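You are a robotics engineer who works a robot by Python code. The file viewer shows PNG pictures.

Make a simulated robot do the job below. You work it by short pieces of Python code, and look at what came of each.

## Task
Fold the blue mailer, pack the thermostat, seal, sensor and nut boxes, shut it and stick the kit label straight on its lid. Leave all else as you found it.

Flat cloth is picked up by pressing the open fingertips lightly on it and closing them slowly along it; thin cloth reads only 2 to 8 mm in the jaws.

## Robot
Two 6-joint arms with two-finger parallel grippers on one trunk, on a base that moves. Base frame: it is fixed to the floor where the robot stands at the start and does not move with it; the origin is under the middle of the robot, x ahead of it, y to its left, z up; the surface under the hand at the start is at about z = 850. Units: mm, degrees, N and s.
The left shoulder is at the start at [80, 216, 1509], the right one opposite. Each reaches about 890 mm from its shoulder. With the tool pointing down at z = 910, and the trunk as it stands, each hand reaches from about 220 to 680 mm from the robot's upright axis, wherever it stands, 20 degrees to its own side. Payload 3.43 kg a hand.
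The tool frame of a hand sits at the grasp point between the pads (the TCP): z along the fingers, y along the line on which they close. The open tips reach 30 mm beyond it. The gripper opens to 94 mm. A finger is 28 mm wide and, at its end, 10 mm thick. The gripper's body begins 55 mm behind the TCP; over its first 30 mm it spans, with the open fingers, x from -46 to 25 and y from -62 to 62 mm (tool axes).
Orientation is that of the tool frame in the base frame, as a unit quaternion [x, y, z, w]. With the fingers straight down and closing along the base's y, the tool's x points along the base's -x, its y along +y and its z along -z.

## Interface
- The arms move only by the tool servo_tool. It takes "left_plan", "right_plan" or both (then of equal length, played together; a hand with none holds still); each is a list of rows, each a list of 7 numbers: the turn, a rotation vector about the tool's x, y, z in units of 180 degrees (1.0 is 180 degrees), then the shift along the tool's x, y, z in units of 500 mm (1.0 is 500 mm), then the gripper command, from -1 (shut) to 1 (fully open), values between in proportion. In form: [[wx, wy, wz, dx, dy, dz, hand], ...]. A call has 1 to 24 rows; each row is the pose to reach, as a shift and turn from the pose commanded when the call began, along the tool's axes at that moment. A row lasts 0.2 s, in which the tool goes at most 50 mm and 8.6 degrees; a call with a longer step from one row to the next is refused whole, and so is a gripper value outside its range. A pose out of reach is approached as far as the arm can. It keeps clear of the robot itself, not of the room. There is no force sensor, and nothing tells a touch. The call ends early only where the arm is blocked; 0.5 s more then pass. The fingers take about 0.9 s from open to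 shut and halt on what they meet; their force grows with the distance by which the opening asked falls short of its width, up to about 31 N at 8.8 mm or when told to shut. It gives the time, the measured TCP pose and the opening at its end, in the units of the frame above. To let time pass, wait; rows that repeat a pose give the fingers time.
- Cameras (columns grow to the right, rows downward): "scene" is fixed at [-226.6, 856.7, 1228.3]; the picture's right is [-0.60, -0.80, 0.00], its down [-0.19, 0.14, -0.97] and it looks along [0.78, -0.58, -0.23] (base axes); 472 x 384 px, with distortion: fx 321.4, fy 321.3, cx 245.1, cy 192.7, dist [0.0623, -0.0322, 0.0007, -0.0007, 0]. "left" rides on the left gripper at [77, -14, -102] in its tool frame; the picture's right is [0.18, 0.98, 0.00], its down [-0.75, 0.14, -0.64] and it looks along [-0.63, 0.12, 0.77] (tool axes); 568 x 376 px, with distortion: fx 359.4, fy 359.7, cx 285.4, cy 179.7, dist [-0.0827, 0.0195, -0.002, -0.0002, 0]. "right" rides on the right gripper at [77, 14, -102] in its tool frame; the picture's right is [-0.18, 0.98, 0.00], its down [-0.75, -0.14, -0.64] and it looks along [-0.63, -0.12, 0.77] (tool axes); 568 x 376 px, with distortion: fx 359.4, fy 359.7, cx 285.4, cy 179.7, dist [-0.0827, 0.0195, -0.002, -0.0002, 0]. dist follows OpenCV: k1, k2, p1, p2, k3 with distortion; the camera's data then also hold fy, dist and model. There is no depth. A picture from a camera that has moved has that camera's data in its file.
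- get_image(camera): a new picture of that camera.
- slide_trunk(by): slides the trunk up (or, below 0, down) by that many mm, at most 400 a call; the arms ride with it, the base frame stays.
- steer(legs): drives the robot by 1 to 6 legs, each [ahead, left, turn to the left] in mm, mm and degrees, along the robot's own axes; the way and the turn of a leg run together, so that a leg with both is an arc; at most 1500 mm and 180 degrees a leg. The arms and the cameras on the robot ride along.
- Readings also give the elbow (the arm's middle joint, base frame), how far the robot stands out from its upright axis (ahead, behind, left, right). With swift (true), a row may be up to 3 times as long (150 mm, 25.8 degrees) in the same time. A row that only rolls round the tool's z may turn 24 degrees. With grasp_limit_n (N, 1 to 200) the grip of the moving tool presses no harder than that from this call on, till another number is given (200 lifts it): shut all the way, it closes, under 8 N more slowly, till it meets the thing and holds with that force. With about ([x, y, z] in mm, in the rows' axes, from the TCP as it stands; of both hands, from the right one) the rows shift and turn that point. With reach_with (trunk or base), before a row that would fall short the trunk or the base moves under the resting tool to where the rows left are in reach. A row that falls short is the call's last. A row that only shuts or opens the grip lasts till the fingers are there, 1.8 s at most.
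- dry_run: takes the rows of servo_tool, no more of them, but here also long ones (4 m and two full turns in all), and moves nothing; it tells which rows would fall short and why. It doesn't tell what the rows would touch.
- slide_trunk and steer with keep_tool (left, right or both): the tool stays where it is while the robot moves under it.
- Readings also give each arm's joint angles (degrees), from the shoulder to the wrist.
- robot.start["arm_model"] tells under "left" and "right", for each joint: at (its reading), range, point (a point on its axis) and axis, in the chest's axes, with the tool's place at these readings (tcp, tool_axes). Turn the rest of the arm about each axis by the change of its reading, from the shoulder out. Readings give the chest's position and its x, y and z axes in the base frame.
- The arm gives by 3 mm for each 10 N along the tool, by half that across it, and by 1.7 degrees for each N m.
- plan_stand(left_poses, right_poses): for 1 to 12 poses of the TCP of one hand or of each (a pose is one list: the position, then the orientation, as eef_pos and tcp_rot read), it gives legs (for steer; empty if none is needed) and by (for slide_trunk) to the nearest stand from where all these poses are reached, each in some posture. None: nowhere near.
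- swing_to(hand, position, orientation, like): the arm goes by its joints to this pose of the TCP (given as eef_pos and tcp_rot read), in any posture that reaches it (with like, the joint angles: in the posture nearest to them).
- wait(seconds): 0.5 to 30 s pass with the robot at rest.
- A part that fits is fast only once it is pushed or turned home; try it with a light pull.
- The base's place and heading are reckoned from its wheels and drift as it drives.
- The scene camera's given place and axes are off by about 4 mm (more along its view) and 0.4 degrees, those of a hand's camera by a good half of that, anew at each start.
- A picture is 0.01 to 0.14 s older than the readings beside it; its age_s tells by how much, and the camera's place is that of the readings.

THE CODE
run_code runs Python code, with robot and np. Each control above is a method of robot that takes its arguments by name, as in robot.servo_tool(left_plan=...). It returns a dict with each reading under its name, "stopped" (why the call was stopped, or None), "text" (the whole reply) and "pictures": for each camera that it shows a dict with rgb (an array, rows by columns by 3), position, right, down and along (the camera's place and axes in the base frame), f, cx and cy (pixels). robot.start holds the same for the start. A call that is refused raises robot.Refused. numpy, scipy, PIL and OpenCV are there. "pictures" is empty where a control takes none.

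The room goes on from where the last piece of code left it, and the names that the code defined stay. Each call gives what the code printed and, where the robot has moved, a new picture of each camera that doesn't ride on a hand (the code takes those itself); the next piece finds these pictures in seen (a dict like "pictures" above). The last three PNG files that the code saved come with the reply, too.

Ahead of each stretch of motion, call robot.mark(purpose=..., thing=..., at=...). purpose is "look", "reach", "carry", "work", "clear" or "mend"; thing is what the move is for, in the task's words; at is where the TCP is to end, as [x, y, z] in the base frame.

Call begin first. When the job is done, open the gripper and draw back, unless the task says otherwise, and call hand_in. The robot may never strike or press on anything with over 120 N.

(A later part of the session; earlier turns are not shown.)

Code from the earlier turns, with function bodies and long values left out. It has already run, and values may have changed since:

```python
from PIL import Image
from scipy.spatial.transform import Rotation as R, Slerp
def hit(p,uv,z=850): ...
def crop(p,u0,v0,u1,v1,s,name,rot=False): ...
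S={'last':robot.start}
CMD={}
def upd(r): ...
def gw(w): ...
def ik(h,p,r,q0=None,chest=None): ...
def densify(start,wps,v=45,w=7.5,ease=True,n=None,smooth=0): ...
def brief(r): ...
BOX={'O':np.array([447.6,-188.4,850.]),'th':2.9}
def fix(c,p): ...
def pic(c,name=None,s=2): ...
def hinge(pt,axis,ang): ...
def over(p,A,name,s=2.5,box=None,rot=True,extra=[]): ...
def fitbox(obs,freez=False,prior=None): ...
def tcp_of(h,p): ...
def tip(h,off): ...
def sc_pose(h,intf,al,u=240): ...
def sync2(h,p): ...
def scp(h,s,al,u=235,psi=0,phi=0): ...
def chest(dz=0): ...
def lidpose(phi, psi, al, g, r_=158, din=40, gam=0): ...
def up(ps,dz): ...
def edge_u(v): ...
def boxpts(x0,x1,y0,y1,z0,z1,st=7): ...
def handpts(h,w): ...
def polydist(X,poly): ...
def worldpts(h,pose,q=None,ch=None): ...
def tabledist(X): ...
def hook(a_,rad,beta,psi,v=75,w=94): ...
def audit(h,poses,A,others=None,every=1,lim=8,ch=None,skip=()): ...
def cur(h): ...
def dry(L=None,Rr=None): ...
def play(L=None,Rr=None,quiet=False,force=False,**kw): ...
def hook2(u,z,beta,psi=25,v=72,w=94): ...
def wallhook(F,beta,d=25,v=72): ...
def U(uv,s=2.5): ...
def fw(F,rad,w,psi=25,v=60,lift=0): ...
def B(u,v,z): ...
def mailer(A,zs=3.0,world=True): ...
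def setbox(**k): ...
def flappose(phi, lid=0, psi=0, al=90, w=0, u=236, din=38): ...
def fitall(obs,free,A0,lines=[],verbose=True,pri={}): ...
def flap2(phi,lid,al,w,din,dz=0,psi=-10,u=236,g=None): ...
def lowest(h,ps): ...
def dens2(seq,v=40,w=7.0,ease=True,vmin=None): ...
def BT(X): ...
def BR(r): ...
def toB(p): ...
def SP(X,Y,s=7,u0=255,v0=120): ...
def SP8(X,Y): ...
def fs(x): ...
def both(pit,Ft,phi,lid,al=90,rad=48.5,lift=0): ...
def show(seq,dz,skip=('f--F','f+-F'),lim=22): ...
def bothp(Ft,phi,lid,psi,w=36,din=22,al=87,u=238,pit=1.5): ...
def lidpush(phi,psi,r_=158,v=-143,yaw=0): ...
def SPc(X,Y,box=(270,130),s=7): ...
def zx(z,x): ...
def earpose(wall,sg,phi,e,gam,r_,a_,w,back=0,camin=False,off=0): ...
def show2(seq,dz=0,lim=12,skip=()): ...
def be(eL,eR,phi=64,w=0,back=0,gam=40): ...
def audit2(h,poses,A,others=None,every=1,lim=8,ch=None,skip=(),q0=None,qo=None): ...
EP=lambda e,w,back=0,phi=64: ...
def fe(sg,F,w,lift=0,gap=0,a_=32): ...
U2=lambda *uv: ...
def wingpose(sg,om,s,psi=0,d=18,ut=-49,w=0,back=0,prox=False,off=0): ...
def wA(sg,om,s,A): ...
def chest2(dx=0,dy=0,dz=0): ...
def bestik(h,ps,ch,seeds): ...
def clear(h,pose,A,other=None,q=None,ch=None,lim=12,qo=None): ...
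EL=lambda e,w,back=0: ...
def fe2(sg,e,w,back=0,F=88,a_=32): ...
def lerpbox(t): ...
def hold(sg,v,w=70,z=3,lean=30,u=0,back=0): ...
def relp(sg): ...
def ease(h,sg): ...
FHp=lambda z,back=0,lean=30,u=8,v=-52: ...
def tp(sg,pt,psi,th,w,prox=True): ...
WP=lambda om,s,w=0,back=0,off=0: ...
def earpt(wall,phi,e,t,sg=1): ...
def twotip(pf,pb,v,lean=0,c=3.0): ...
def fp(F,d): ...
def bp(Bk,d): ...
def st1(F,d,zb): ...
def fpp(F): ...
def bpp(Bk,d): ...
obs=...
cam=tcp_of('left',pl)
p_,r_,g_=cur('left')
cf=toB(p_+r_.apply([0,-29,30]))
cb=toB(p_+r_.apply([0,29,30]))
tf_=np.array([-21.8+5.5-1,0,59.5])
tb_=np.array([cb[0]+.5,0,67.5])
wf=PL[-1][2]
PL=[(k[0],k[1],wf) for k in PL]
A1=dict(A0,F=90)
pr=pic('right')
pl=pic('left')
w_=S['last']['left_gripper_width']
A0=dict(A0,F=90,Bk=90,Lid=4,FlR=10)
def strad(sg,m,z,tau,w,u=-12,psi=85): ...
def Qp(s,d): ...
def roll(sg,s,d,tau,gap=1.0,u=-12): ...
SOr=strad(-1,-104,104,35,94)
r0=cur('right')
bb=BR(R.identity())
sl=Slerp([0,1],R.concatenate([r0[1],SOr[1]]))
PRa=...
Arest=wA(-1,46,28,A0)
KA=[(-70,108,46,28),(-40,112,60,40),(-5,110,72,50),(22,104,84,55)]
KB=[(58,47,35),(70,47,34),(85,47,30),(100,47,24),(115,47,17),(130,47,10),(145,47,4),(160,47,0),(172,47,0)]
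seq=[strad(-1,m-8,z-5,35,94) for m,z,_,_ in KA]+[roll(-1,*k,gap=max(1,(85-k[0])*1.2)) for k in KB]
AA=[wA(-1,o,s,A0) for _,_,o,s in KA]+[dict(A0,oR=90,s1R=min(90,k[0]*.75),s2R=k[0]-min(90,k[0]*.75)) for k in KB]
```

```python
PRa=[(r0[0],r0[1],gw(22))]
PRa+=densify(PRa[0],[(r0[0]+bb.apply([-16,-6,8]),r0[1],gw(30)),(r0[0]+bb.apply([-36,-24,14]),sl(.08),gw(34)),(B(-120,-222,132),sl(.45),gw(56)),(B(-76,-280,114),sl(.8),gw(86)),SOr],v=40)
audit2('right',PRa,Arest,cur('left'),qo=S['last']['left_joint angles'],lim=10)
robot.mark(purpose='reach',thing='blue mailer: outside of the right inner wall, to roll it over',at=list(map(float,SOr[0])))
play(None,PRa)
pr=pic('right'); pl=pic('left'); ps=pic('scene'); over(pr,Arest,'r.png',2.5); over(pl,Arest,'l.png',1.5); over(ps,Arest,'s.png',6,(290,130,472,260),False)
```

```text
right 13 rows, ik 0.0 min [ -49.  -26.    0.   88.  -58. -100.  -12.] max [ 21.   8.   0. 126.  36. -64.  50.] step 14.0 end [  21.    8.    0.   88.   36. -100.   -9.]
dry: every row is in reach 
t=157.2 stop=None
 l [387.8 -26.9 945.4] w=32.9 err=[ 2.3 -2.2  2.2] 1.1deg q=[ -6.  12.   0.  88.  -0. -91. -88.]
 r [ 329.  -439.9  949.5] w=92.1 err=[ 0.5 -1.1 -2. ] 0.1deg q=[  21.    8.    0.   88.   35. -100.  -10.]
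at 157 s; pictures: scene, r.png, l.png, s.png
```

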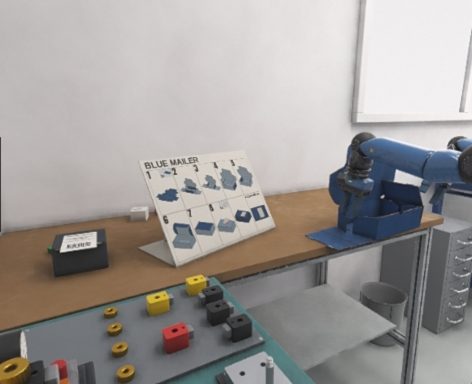

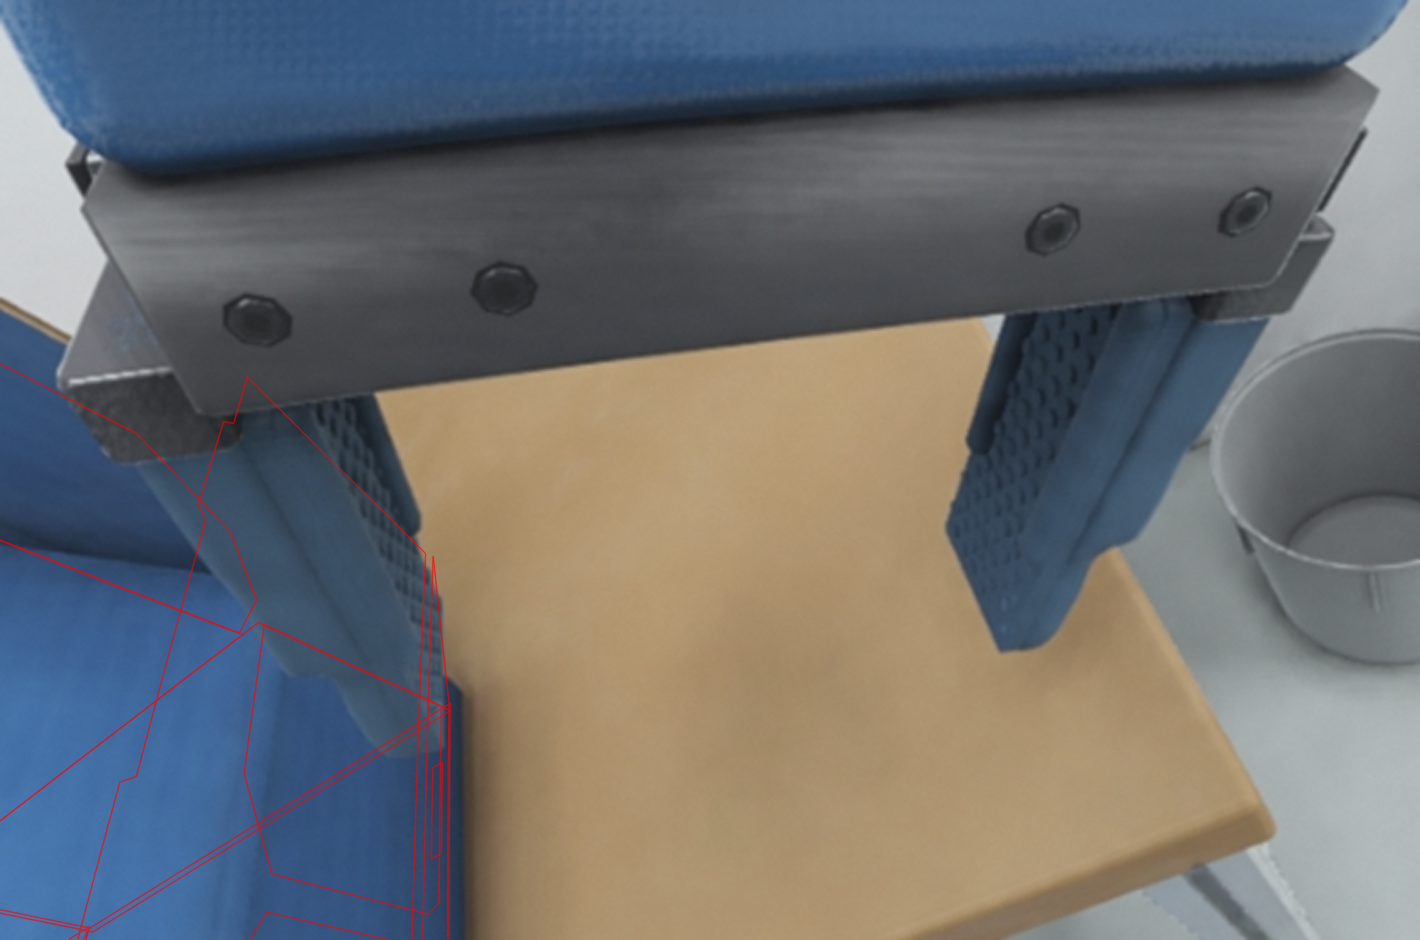

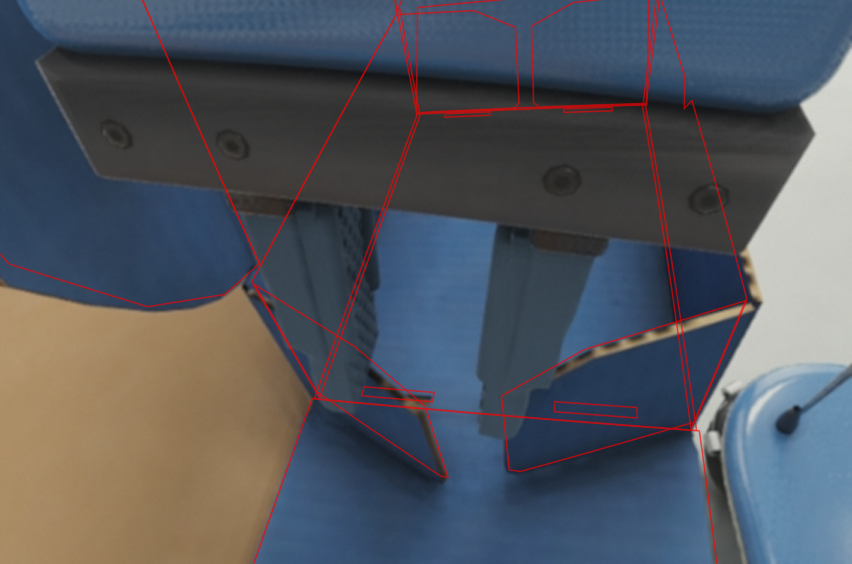

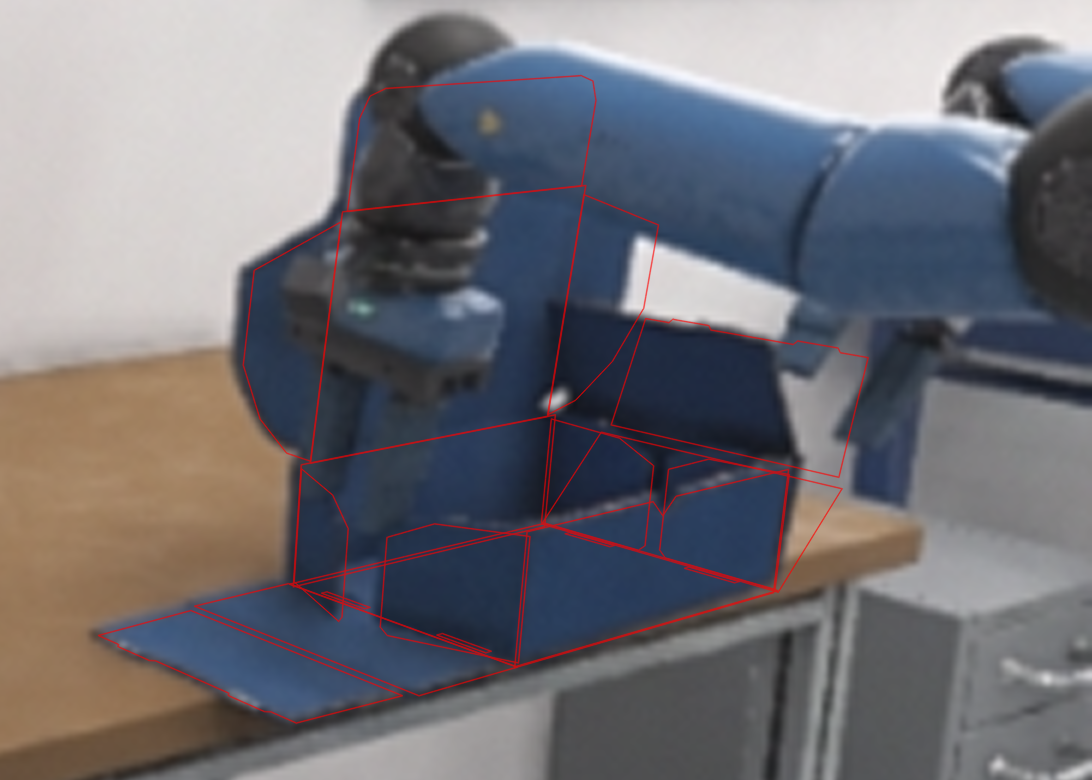

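```python
print([np.round(toB(x),1) for x in hit(pr,U([(465,690),(466,930)]),851)])
sync2('right',pr)
xs=[toB(x) for x in hit(pr,U([(465,690),(466,930)]),851)]
dv=np.mean([x[1] for x in xs])+117.5; print(dv); setbox(O=B(0,dv*.7,0))
seq=[strad(-1,-50,106,35,94),strad(-1,-3,106,35,94),strad(-1,16,101,35,94)]+[roll(-1,*k,gap=max(1,(85-k[0])*1.2)) for k in [(58,47,35),(68,47,34),(78,47,32),(88,47,29),(98,47,25),(108,47,21),(116,47,17),(120,47,15)]]
PR=densify(cur('right'),seq[:1],v=34,ease=False)+densify(seq[0],seq[1:2],v=25,ease=False)+seq[2:]
G=[p[2] for p in PR]; G=G[1:]+G[-1:]; PR=[(p[0],p[1],g) for p,g in zip(PR,G)]; print([round((g+1)*47) for g in G])
robot.mark(purpose='work',thing='blue mailer: roll the right inner wall over the ears',at=list(map(float,roll(-1,172,47,0)[0])))
play(None,PR)
A1=dict(A0,oR=90,s1R=90,s2R=30)
pr=pic('right'); pl=pic('left'); ps=pic('scene'); over(pr,A1,'r.png',2.5); over(pl,A1,'l.png',1.5); over(ps,A1,'s.png',6,(290,130,472,260),False)
```

```text
[array([  79.6, -121.4,    1. ]), array([  -1.2, -121. ,    1. ])]
reading vs picture [-0.5  0.3  0. ] [ 0.1  0.1 -0. ]
-3.686270342816698
[94, 94, 94, 94, 94, 85, 73, 64, 62, 58, 55, 53, 53]
dry: every row is in reach 
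t=160.2 stop=None
 l [386.4 -25.6 944.3] w=32.7 err=[ 0.9 -0.9  1.1] 0.9deg q=[ -6.  12.   0.  88.  -0. -91. -88.]
 r [ 342.3 -266.4  928.9] w=53.1 err=[-1.9  0.8  1.1] 0.3deg q=[-13.   9.   0.  89.  13. -89.  19.]
at 160 s; pictures: scene, r.png, l.png, s.png
```

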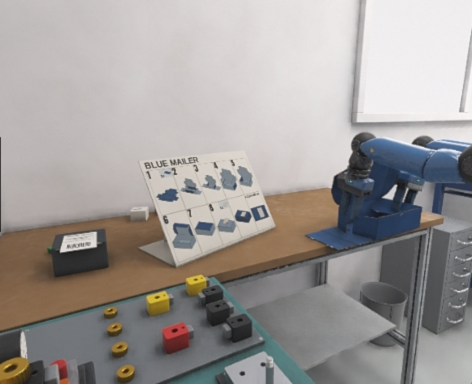

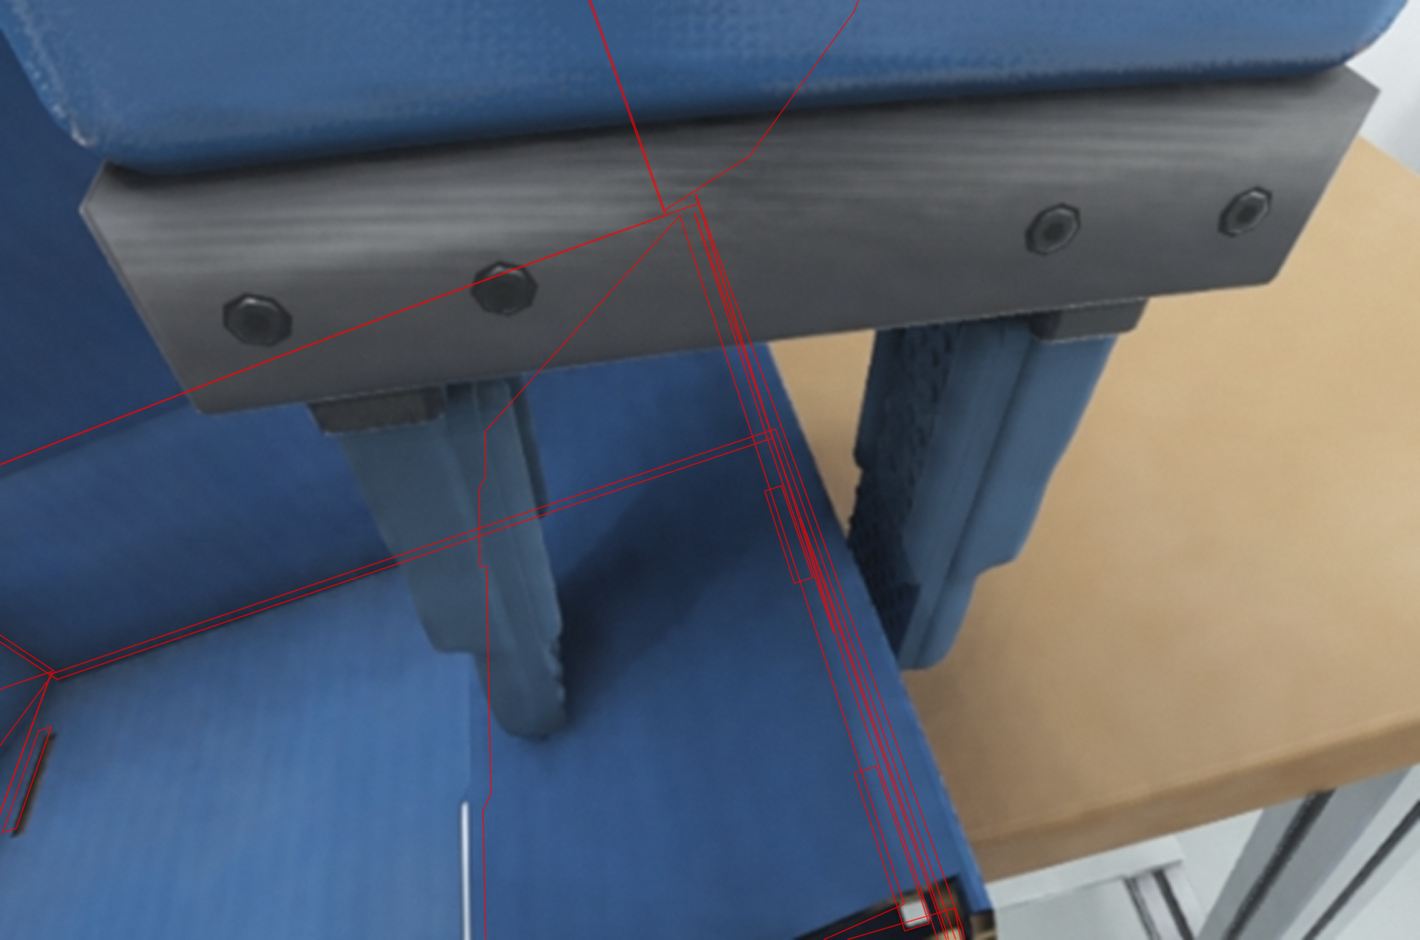

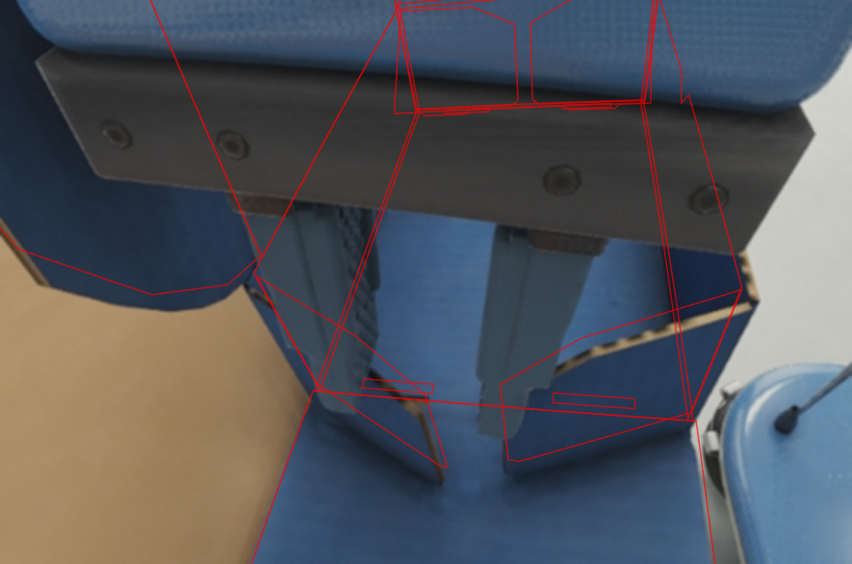

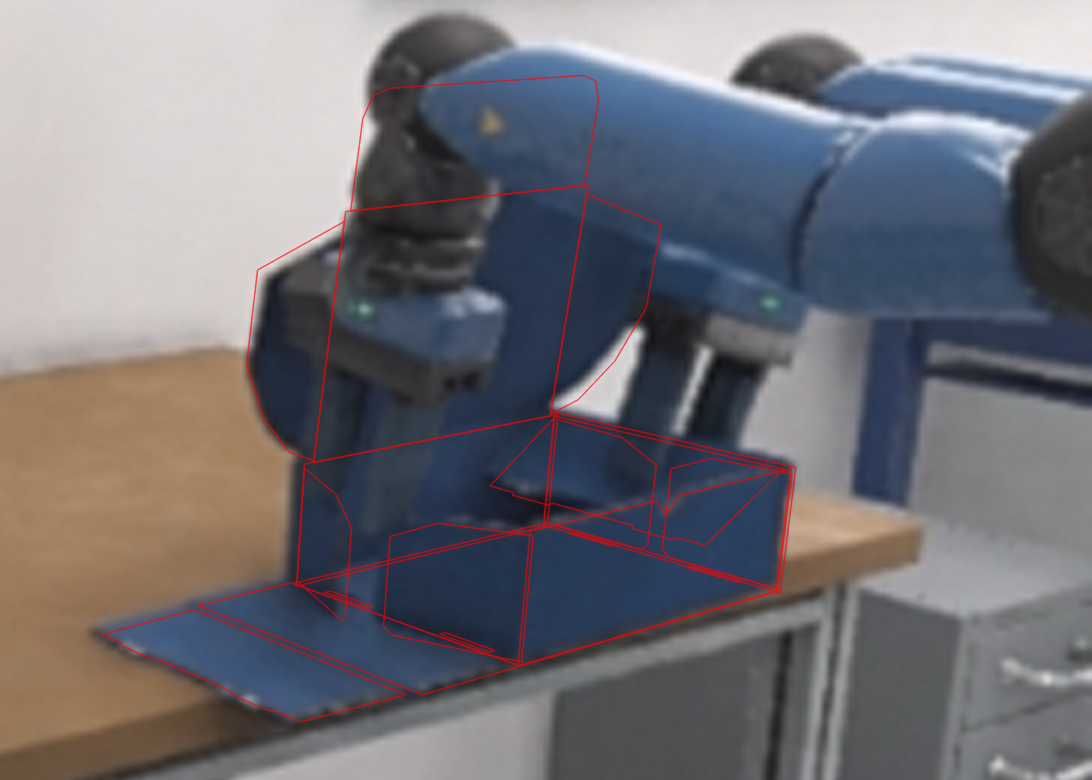

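```python
seq=[roll(-1,*k,gap=1.5) for k in [(125,47,13),(133,47,10),(141,47,7),(149,47,4),(157,47,1),(165,47,0),(171,47,0)]]
G=[p[2] for p in seq]; G=G[1:]+G[-1:]; PR=[(p[0],p[1],g) for p,g in zip(seq,G)]; print([round((g+1)*47) for g in G])
r=play(None,PR); print(r['text'][:300])
A1=dict(A0,oR=90,s1R=90,s2R=81)
pr=pic('right'); ps=pic('scene'); over(pr,A1,'r.png',2.5); crop(ps,290,130,472,260,6,'s.png')
```

```text
[46, 41, 36, 30, 24, 19, 19]
dry: every row is in reach 
t=162.2 stop=None
 l [385.9 -25.5 944.4] w=32.7 err=[ 0.4 -0.8  1.2] 1.1deg q=[ -6.  12.   0.  88.  -0. -91. -88.]
 r [ 342.6 -273.7  920.3] w=22.2 err=[-0.8  2.3  8.6] 1.2deg q=[-18.  11.   0.  86.  -1. -92.  23.]
time: 162.2
left_eef_pos: [385.9, -25.5, 944.4]
left_tcp_rot: [0.734, 0.674, 0.057, 0.063]
left_gripper_width: 32.7
left_joint angles: [-6.1, 12.1, 0.0, 88.3, -0.3, -90.8, -88.3]
left_elbow: [41.6, 12.3, 1123.5]
right_eef_pos: [342.6, -273.7, 920.3]
right_tcp_rot: [0.045, 0.998, 0.008, 0.047]
right_
at 162 s; pictures: scene, r.png, s.png
```

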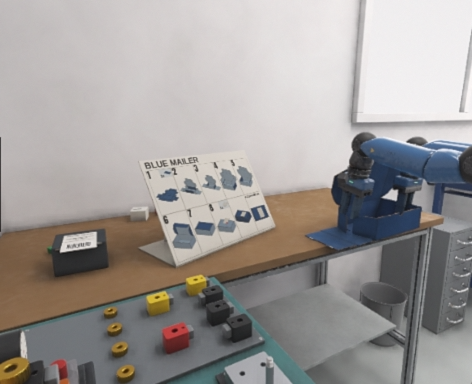

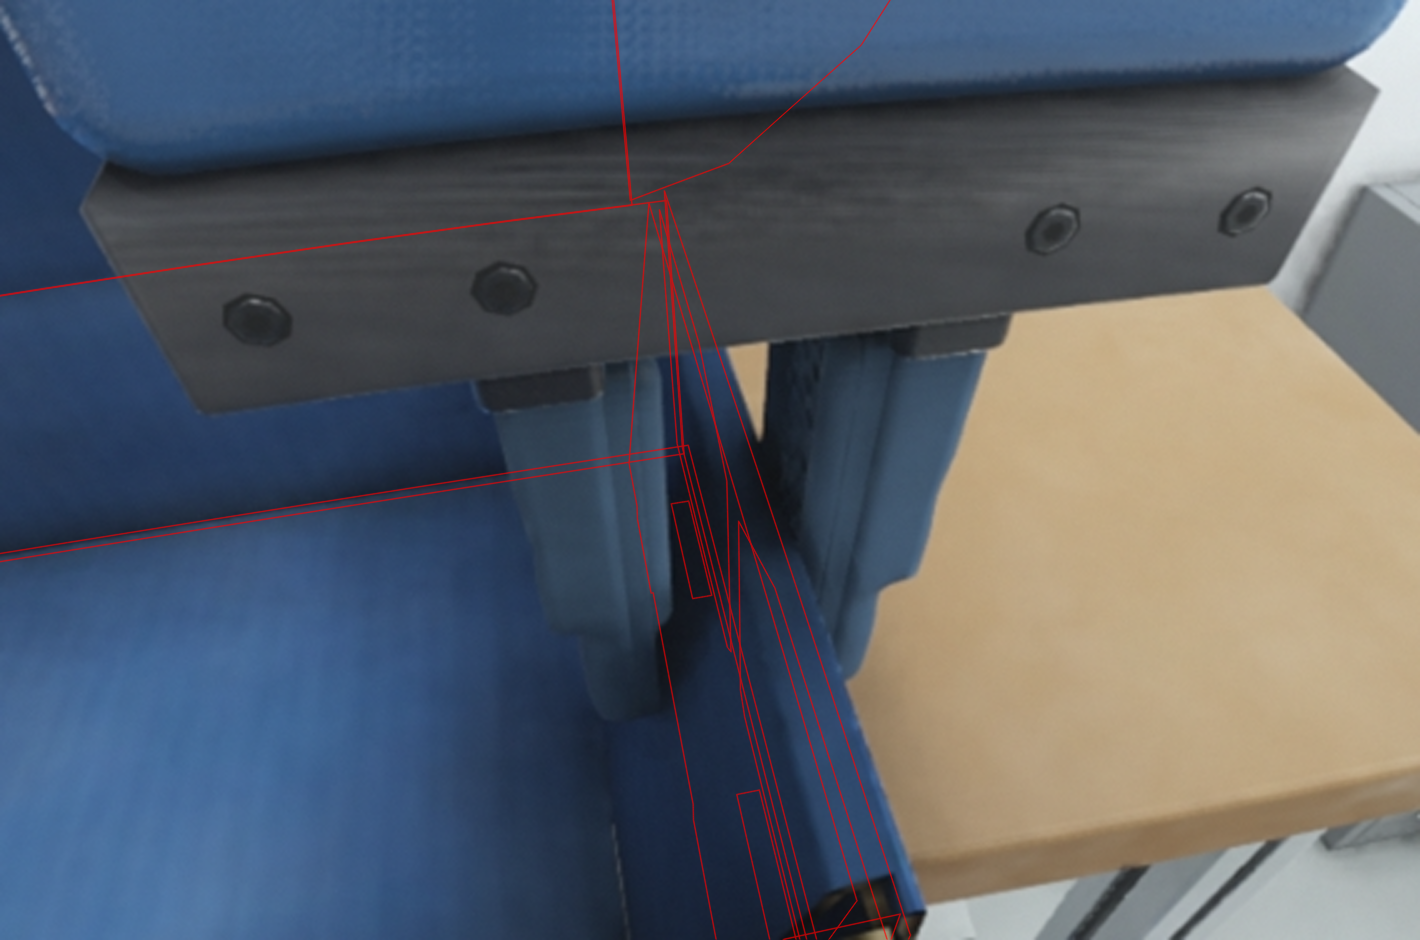

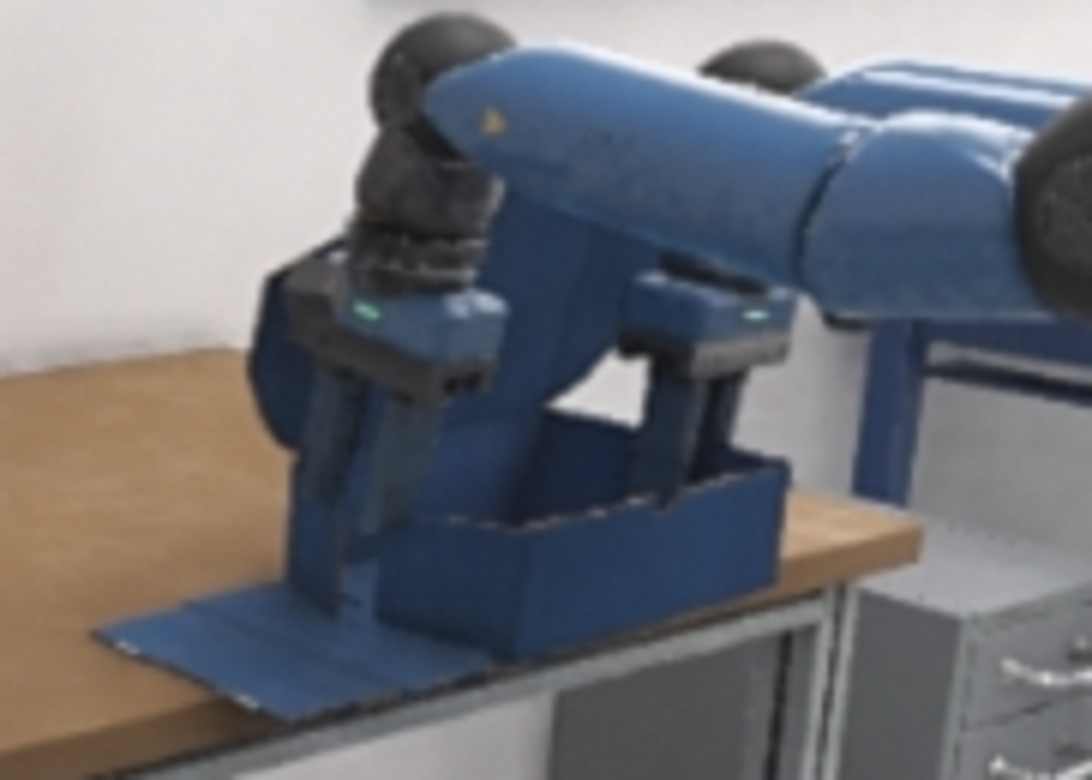

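```python
print(r['text'])
im=pr['rgb'][0:130,170:350].astype(float); im=np.clip((im/255)**.6*255*1.15,0,255).astype(np.uint8)
Image.fromarray(im).resize((180*7,130*7),Image.BICUBIC).rotate(180).save('z.png')
print([np.round(toB(x),1) for x in hit(pr,U([(613,825),(626,930)]),853)])
```

```text
time: 162.2
left_eef_pos: [385.9, -25.5, 944.4]
left_tcp_rot: [0.734, 0.674, 0.057, 0.063]
left_gripper_width: 32.7
left_joint angles: [-6.1, 12.1, 0.0, 88.3, -0.3, -90.8, -88.3]
left_elbow: [41.6, 12.3, 1123.5]
right_eef_pos: [342.6, -273.7, 920.3]
right_tcp_rot: [0.045, 0.998, 0.008, 0.047]
right_gripper_width: 22.2
right_joint angles: [-18.1, 10.9, 0.0, 85.9, -1.0, -91.7, 22.7]
right_elbow: [22.3, -372.5, 1120.5]
right joints allow a turn about the tool's z of: [150.0, -190.0]
trunk travel left (down, up): [-804.0, 36.0]
robot x, y, heading: [-158.8, -188.2, -0.7]
stands out: [581.0, 345.0, 340.0, 338.0]
chest position: [-158.4, -187.1, 1471.6]
chest axes: [[1.0, -0.0093, 0.002], [0.0093, 1.0, -0.0002], [-0.002, 0.0002, 1.0]]
[array([-26. , -83.7,   3. ]), array([-45.8, -83.6,   3. ])]
at 162 s; pictures: z.png
```

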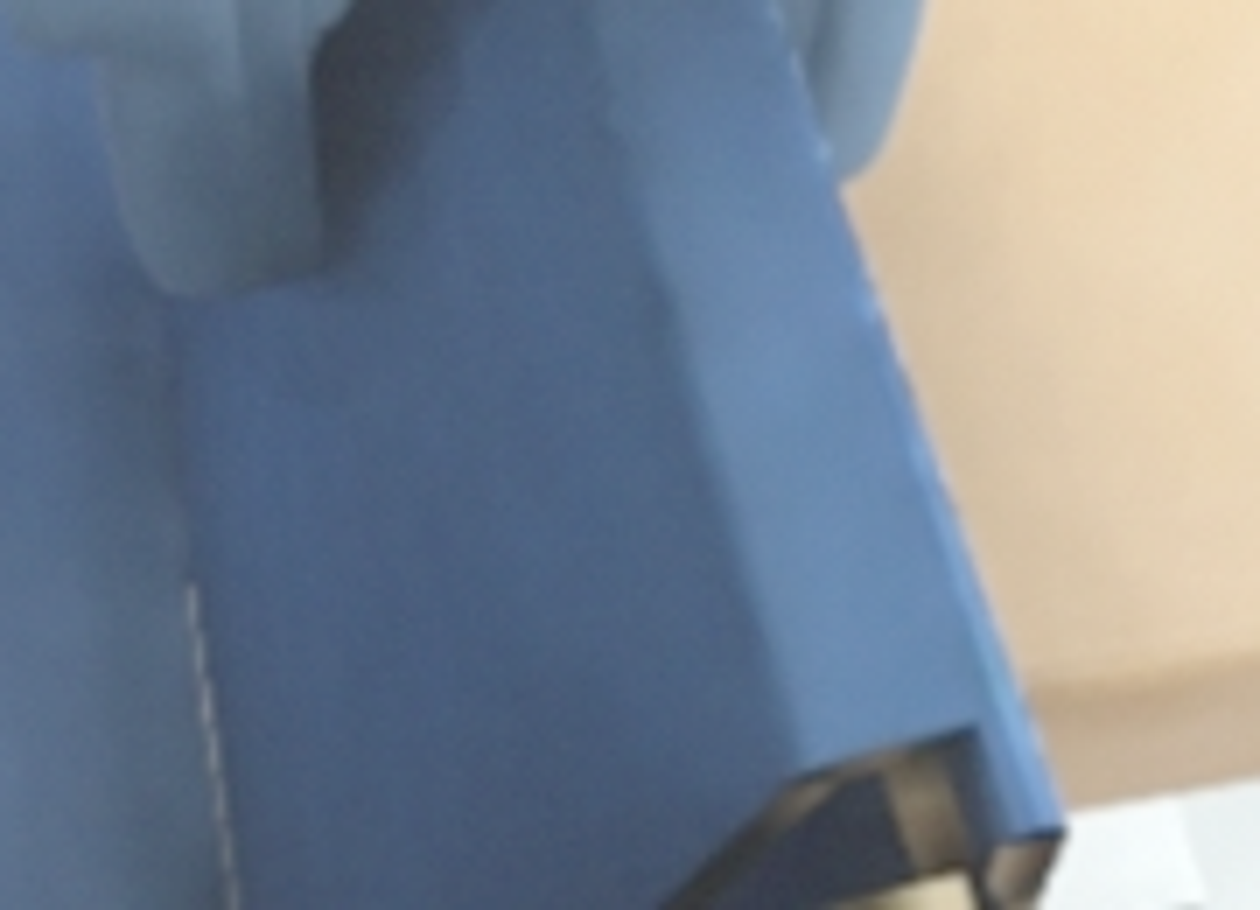

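```python
def sq(sg,mi,mo,z,tau=0,u=-12,g=None):
    k=strad(sg,mi,z,tau,mi-mo,u); return k if g is None else (k[0],k[1],g)
print(tip('right',(0,11,30)),tip('right',(0,-11,30)),toB(CMD['right'][0]+CMD['right'][1].apply([0,0,30])))
PR=[sq(-1,23,-4,39,g=gw(30)),sq(-1,26,-4.5,38,g=gw(35)),sq(-1,31,-4.5,28,g=gw(38)),sq(-1,33.5,-4.5,18,g=gw(38))]
play(None,PR)
pr=pic('right'); over(pr,A1,'r.png',2.5); print(tip('right',(0,19,30)),tip('right',(0,-19,30)))
```

```text
[-12.8 -95.7  40.7] [ -12.8 -117.7   40.2] [ -12.  -109.6   31.8]
dry: every row is in reach 
t=164.1 stop=None
 l [385.9 -25.5 944.2] w=32.7 err=[ 0.4 -0.8  1. ] 0.9deg q=[ -6.  12.   0.  88.  -0. -91. -88.]
 r [ 344.  -269.4  899.5] w=38.2 err=[-0.1 -1.4  1.6] 0.2deg q=[-19.  12.   0.  81.  -2. -88.  24.]
[-11.9 -83.9  19.7] [ -11.9 -121.9   19.6]
at 164 s; pictures: scene, r.png
```

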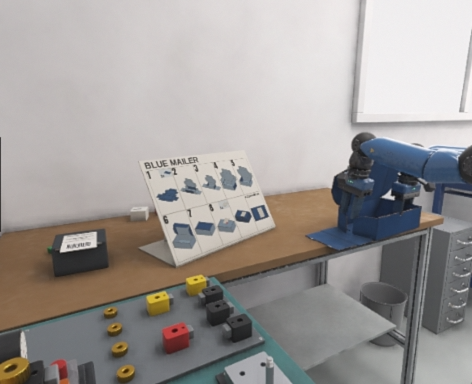

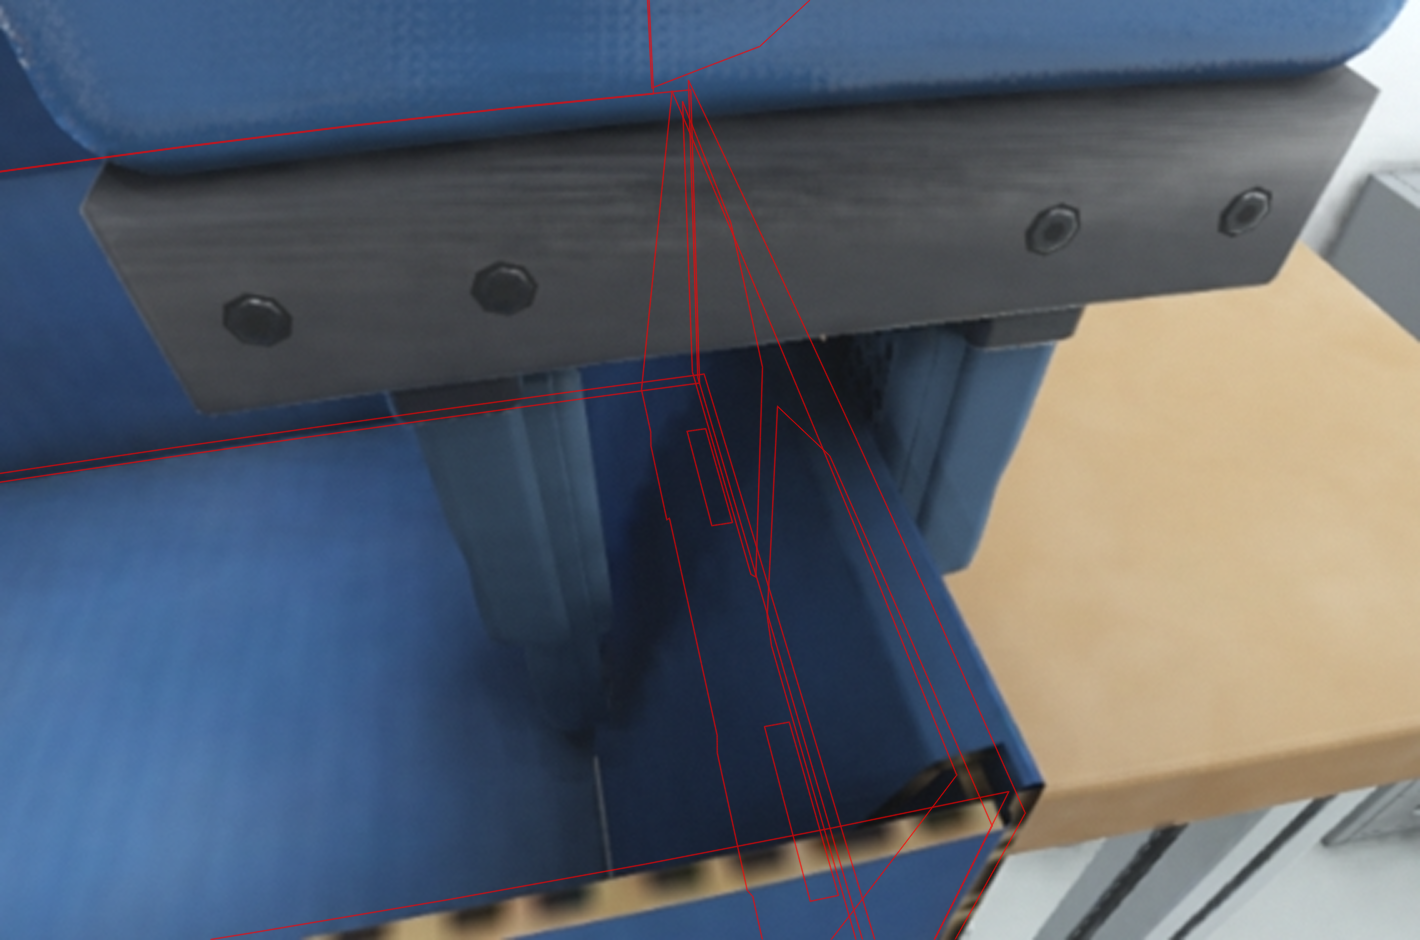

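```python
PR=[sq(-1,31,-4,18.5,g=gw(30)),sq(-1,26,-3.8,19.5,g=gw(24)),sq(-1,20.5,-3.7,20.3,g=gw(18)),sq(-1,15,-3.7,20.8,g=gw(10)),sq(-1,11,-3.7,21,g=-1.),sq(-1,11,-3.7,21,g=-1.)]
r=play(None,PR); print([l for l in r['text'].split('\n') if not any(l.startswith(k) for k in r.keys())], set(r.keys()))
pr=pic('right'); A1=dict(A0,oR=90,s1R=90,s2R=90); over(pr,A1,'r.png',2.5); print(tip('right',(0,0,30)))
```

```text
dry: every row is in reach 
t=166.1 stop=None
 l [385.6 -26.6 945.5] w=32.5 err=[ 0.1 -1.9  2.3] 1.0deg q=[ -6.  12.   0.  88.  -0. -91. -88.]
 r [ 344.2 -278.7  902.9] w=16.3 err=[1.1 0.1 2. ] 1.3deg q=[-18.  10.   0.  83.  -1. -88.  22.]
[] {'trunk travel left (down, up)', 'left_elbow', 'right_tcp_rot', 'right_eef_pos', 'right_joint angles', 'right_elbow', 'chest axes', 'time', 'stopped', 'chest position', 'left_joint angles', 'stands out', 'pictures', 'left_tcp_rot', 'left_eef_pos', "right joints allow a turn about the tool's z of", 'left_gripper_width', 'robot x, y, heading', 'text', 'right_gripper_width'}
[ -10.6 -111.6   23. ]
at 166 s; pictures: scene, r.png
```

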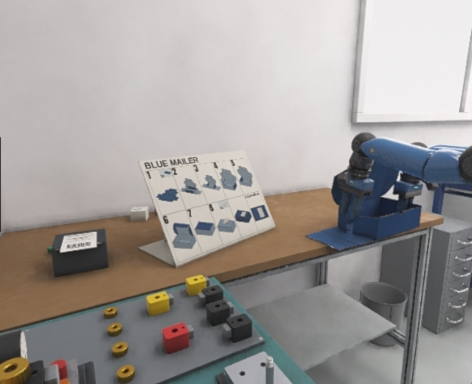

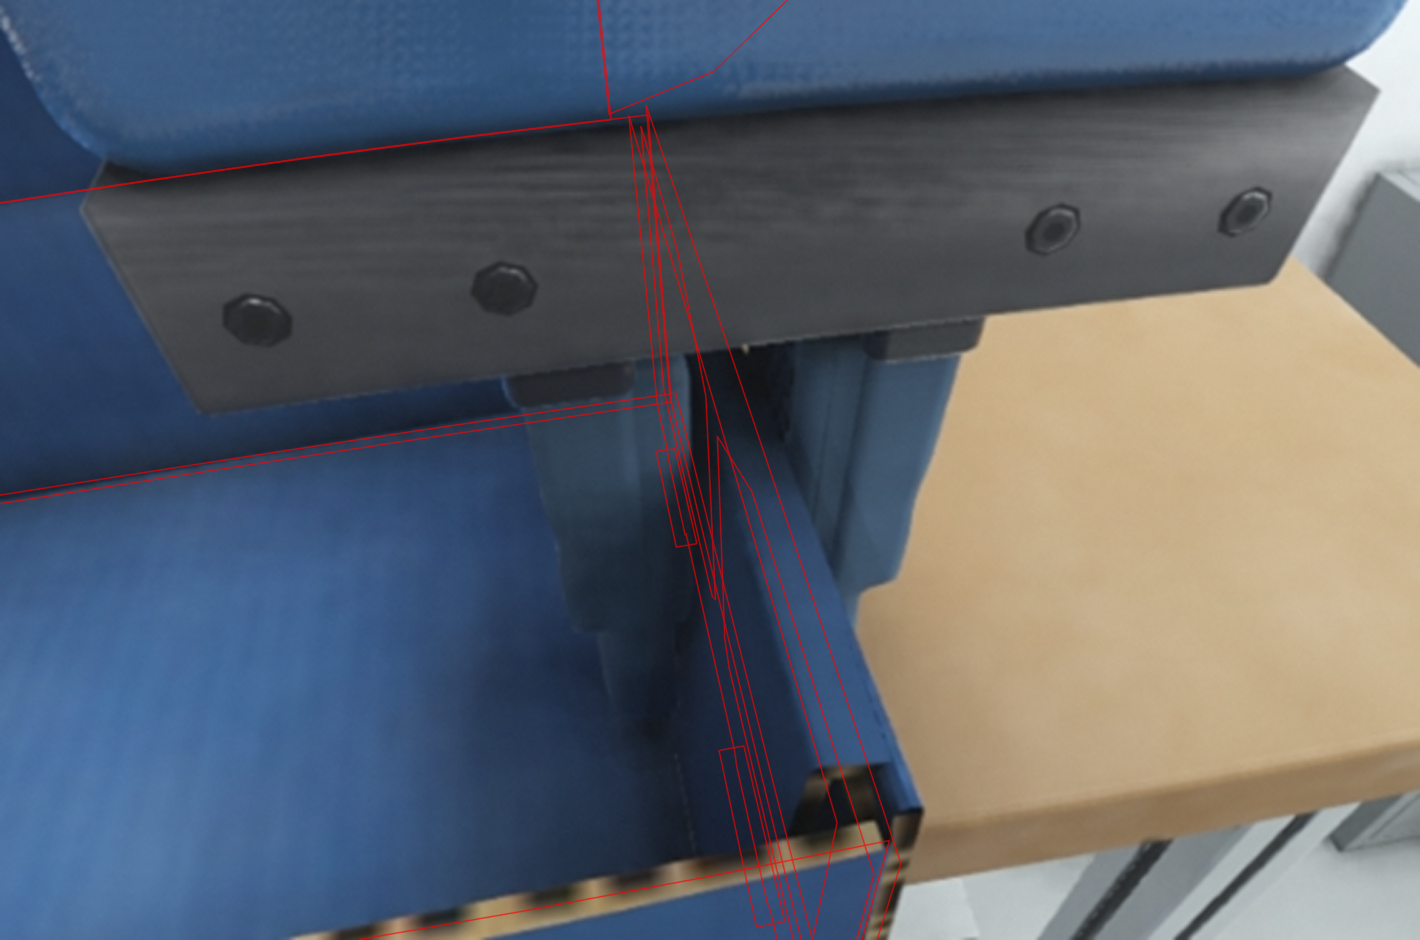

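```python
def zoom(p,box,s,name,gam=.6,gain=1.15,rot=True):
    im=p['rgb'][box[1]:box[3],box[0]:box[2]].astype(float); im=np.clip((im/255)**gam*255*gain,0,255).astype(np.uint8)
    im=Image.fromarray(im).resize((int((box[2]-box[0])*s),int((box[3]-box[1])*s)),Image.BICUBIC)
    (im.rotate(180) if rot else im).save(name)
zoom(pr,(170,0,350,130),7,'z.png',.5,1.3)
print([np.round(toB(x),1) for x in hit(pr,U([(678,760),(694,850)]),853)])
print([np.round(toB(x),1) for x in hit(pr,U([(921,808),(886,764),(812,770)]),927.5)])
ps=pic('scene'); pl=pic('left'); over(ps,A1,'s.png',6,(290,130,472,260),False); over(pl,A1,'l.png',1.5)
```

```text
[array([ -25. , -100.6,    3. ]), array([ -41.6, -100.7,    3. ])]
[array([ -73.5, -117.5,   77.5]), array([ -69.1, -115.9,   77.5]), array([ -68.4, -109.6,   77.5])]
at 166 s; pictures: z.png, s.png, l.png
```

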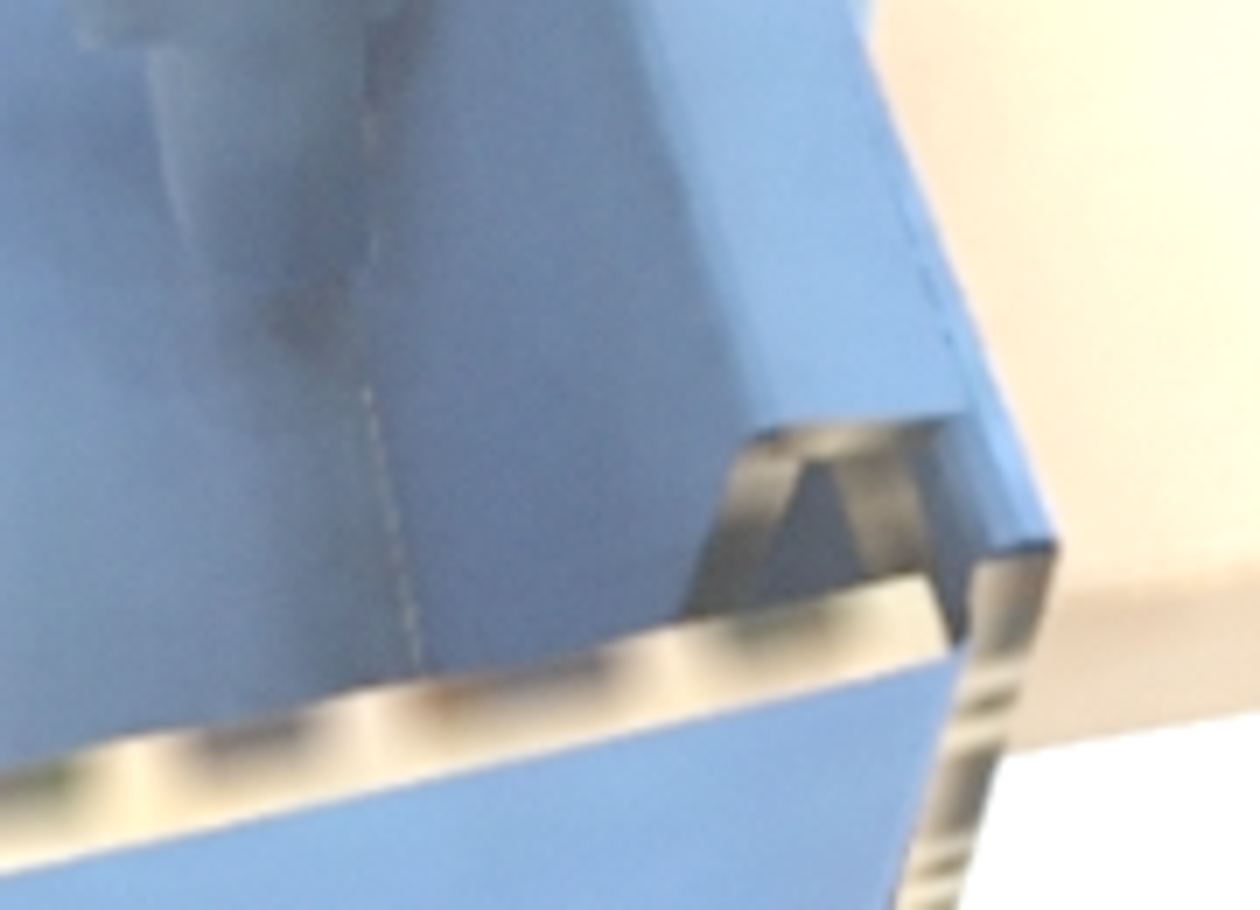

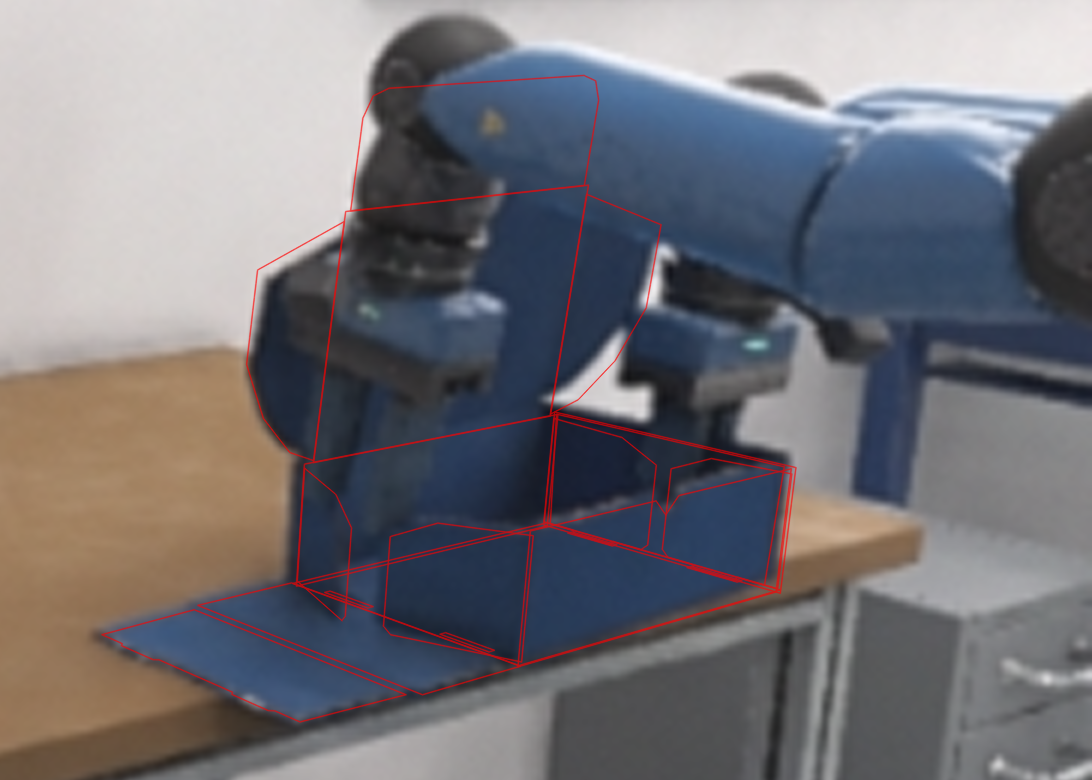

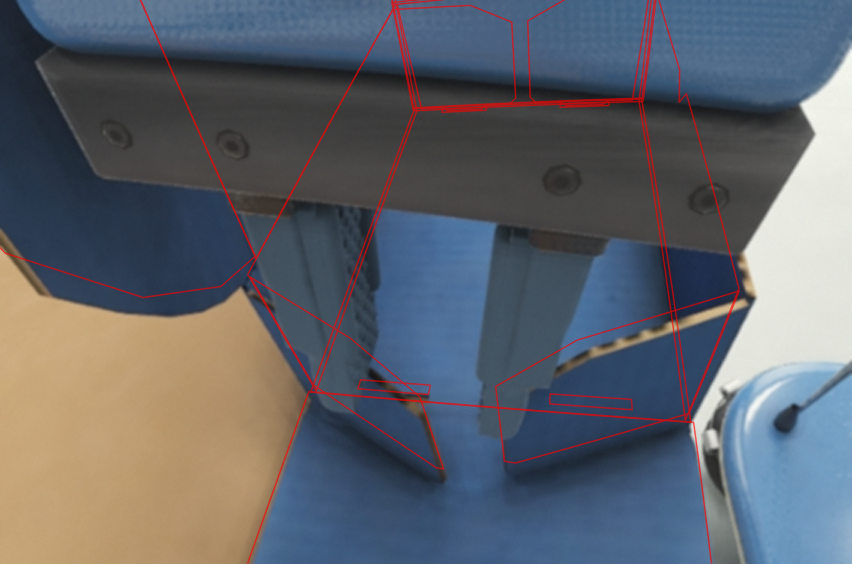

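```python
r=robot.wait(seconds=1.0); upd(r); brief(r)
pr=pic('right'); zoom(pr,(170,0,350,130),7,'z.png',.5,1.3)
```

```text
t=167.1 stop=None
 l [385.7 -26.6 945.5] w=32.5 err=[ 0.2 -1.9  2.3] 1.0deg q=[ -6.  12.   0.  88.  -0. -91. -88.]
 r [ 344.1 -278.8  902.8] w=16.3 err=[ 1.  -0.   1.9] 1.3deg q=[-18.  10.   0.  83.  -1. -88.  22.]
at 167 s; pictures: scene, z.png
```

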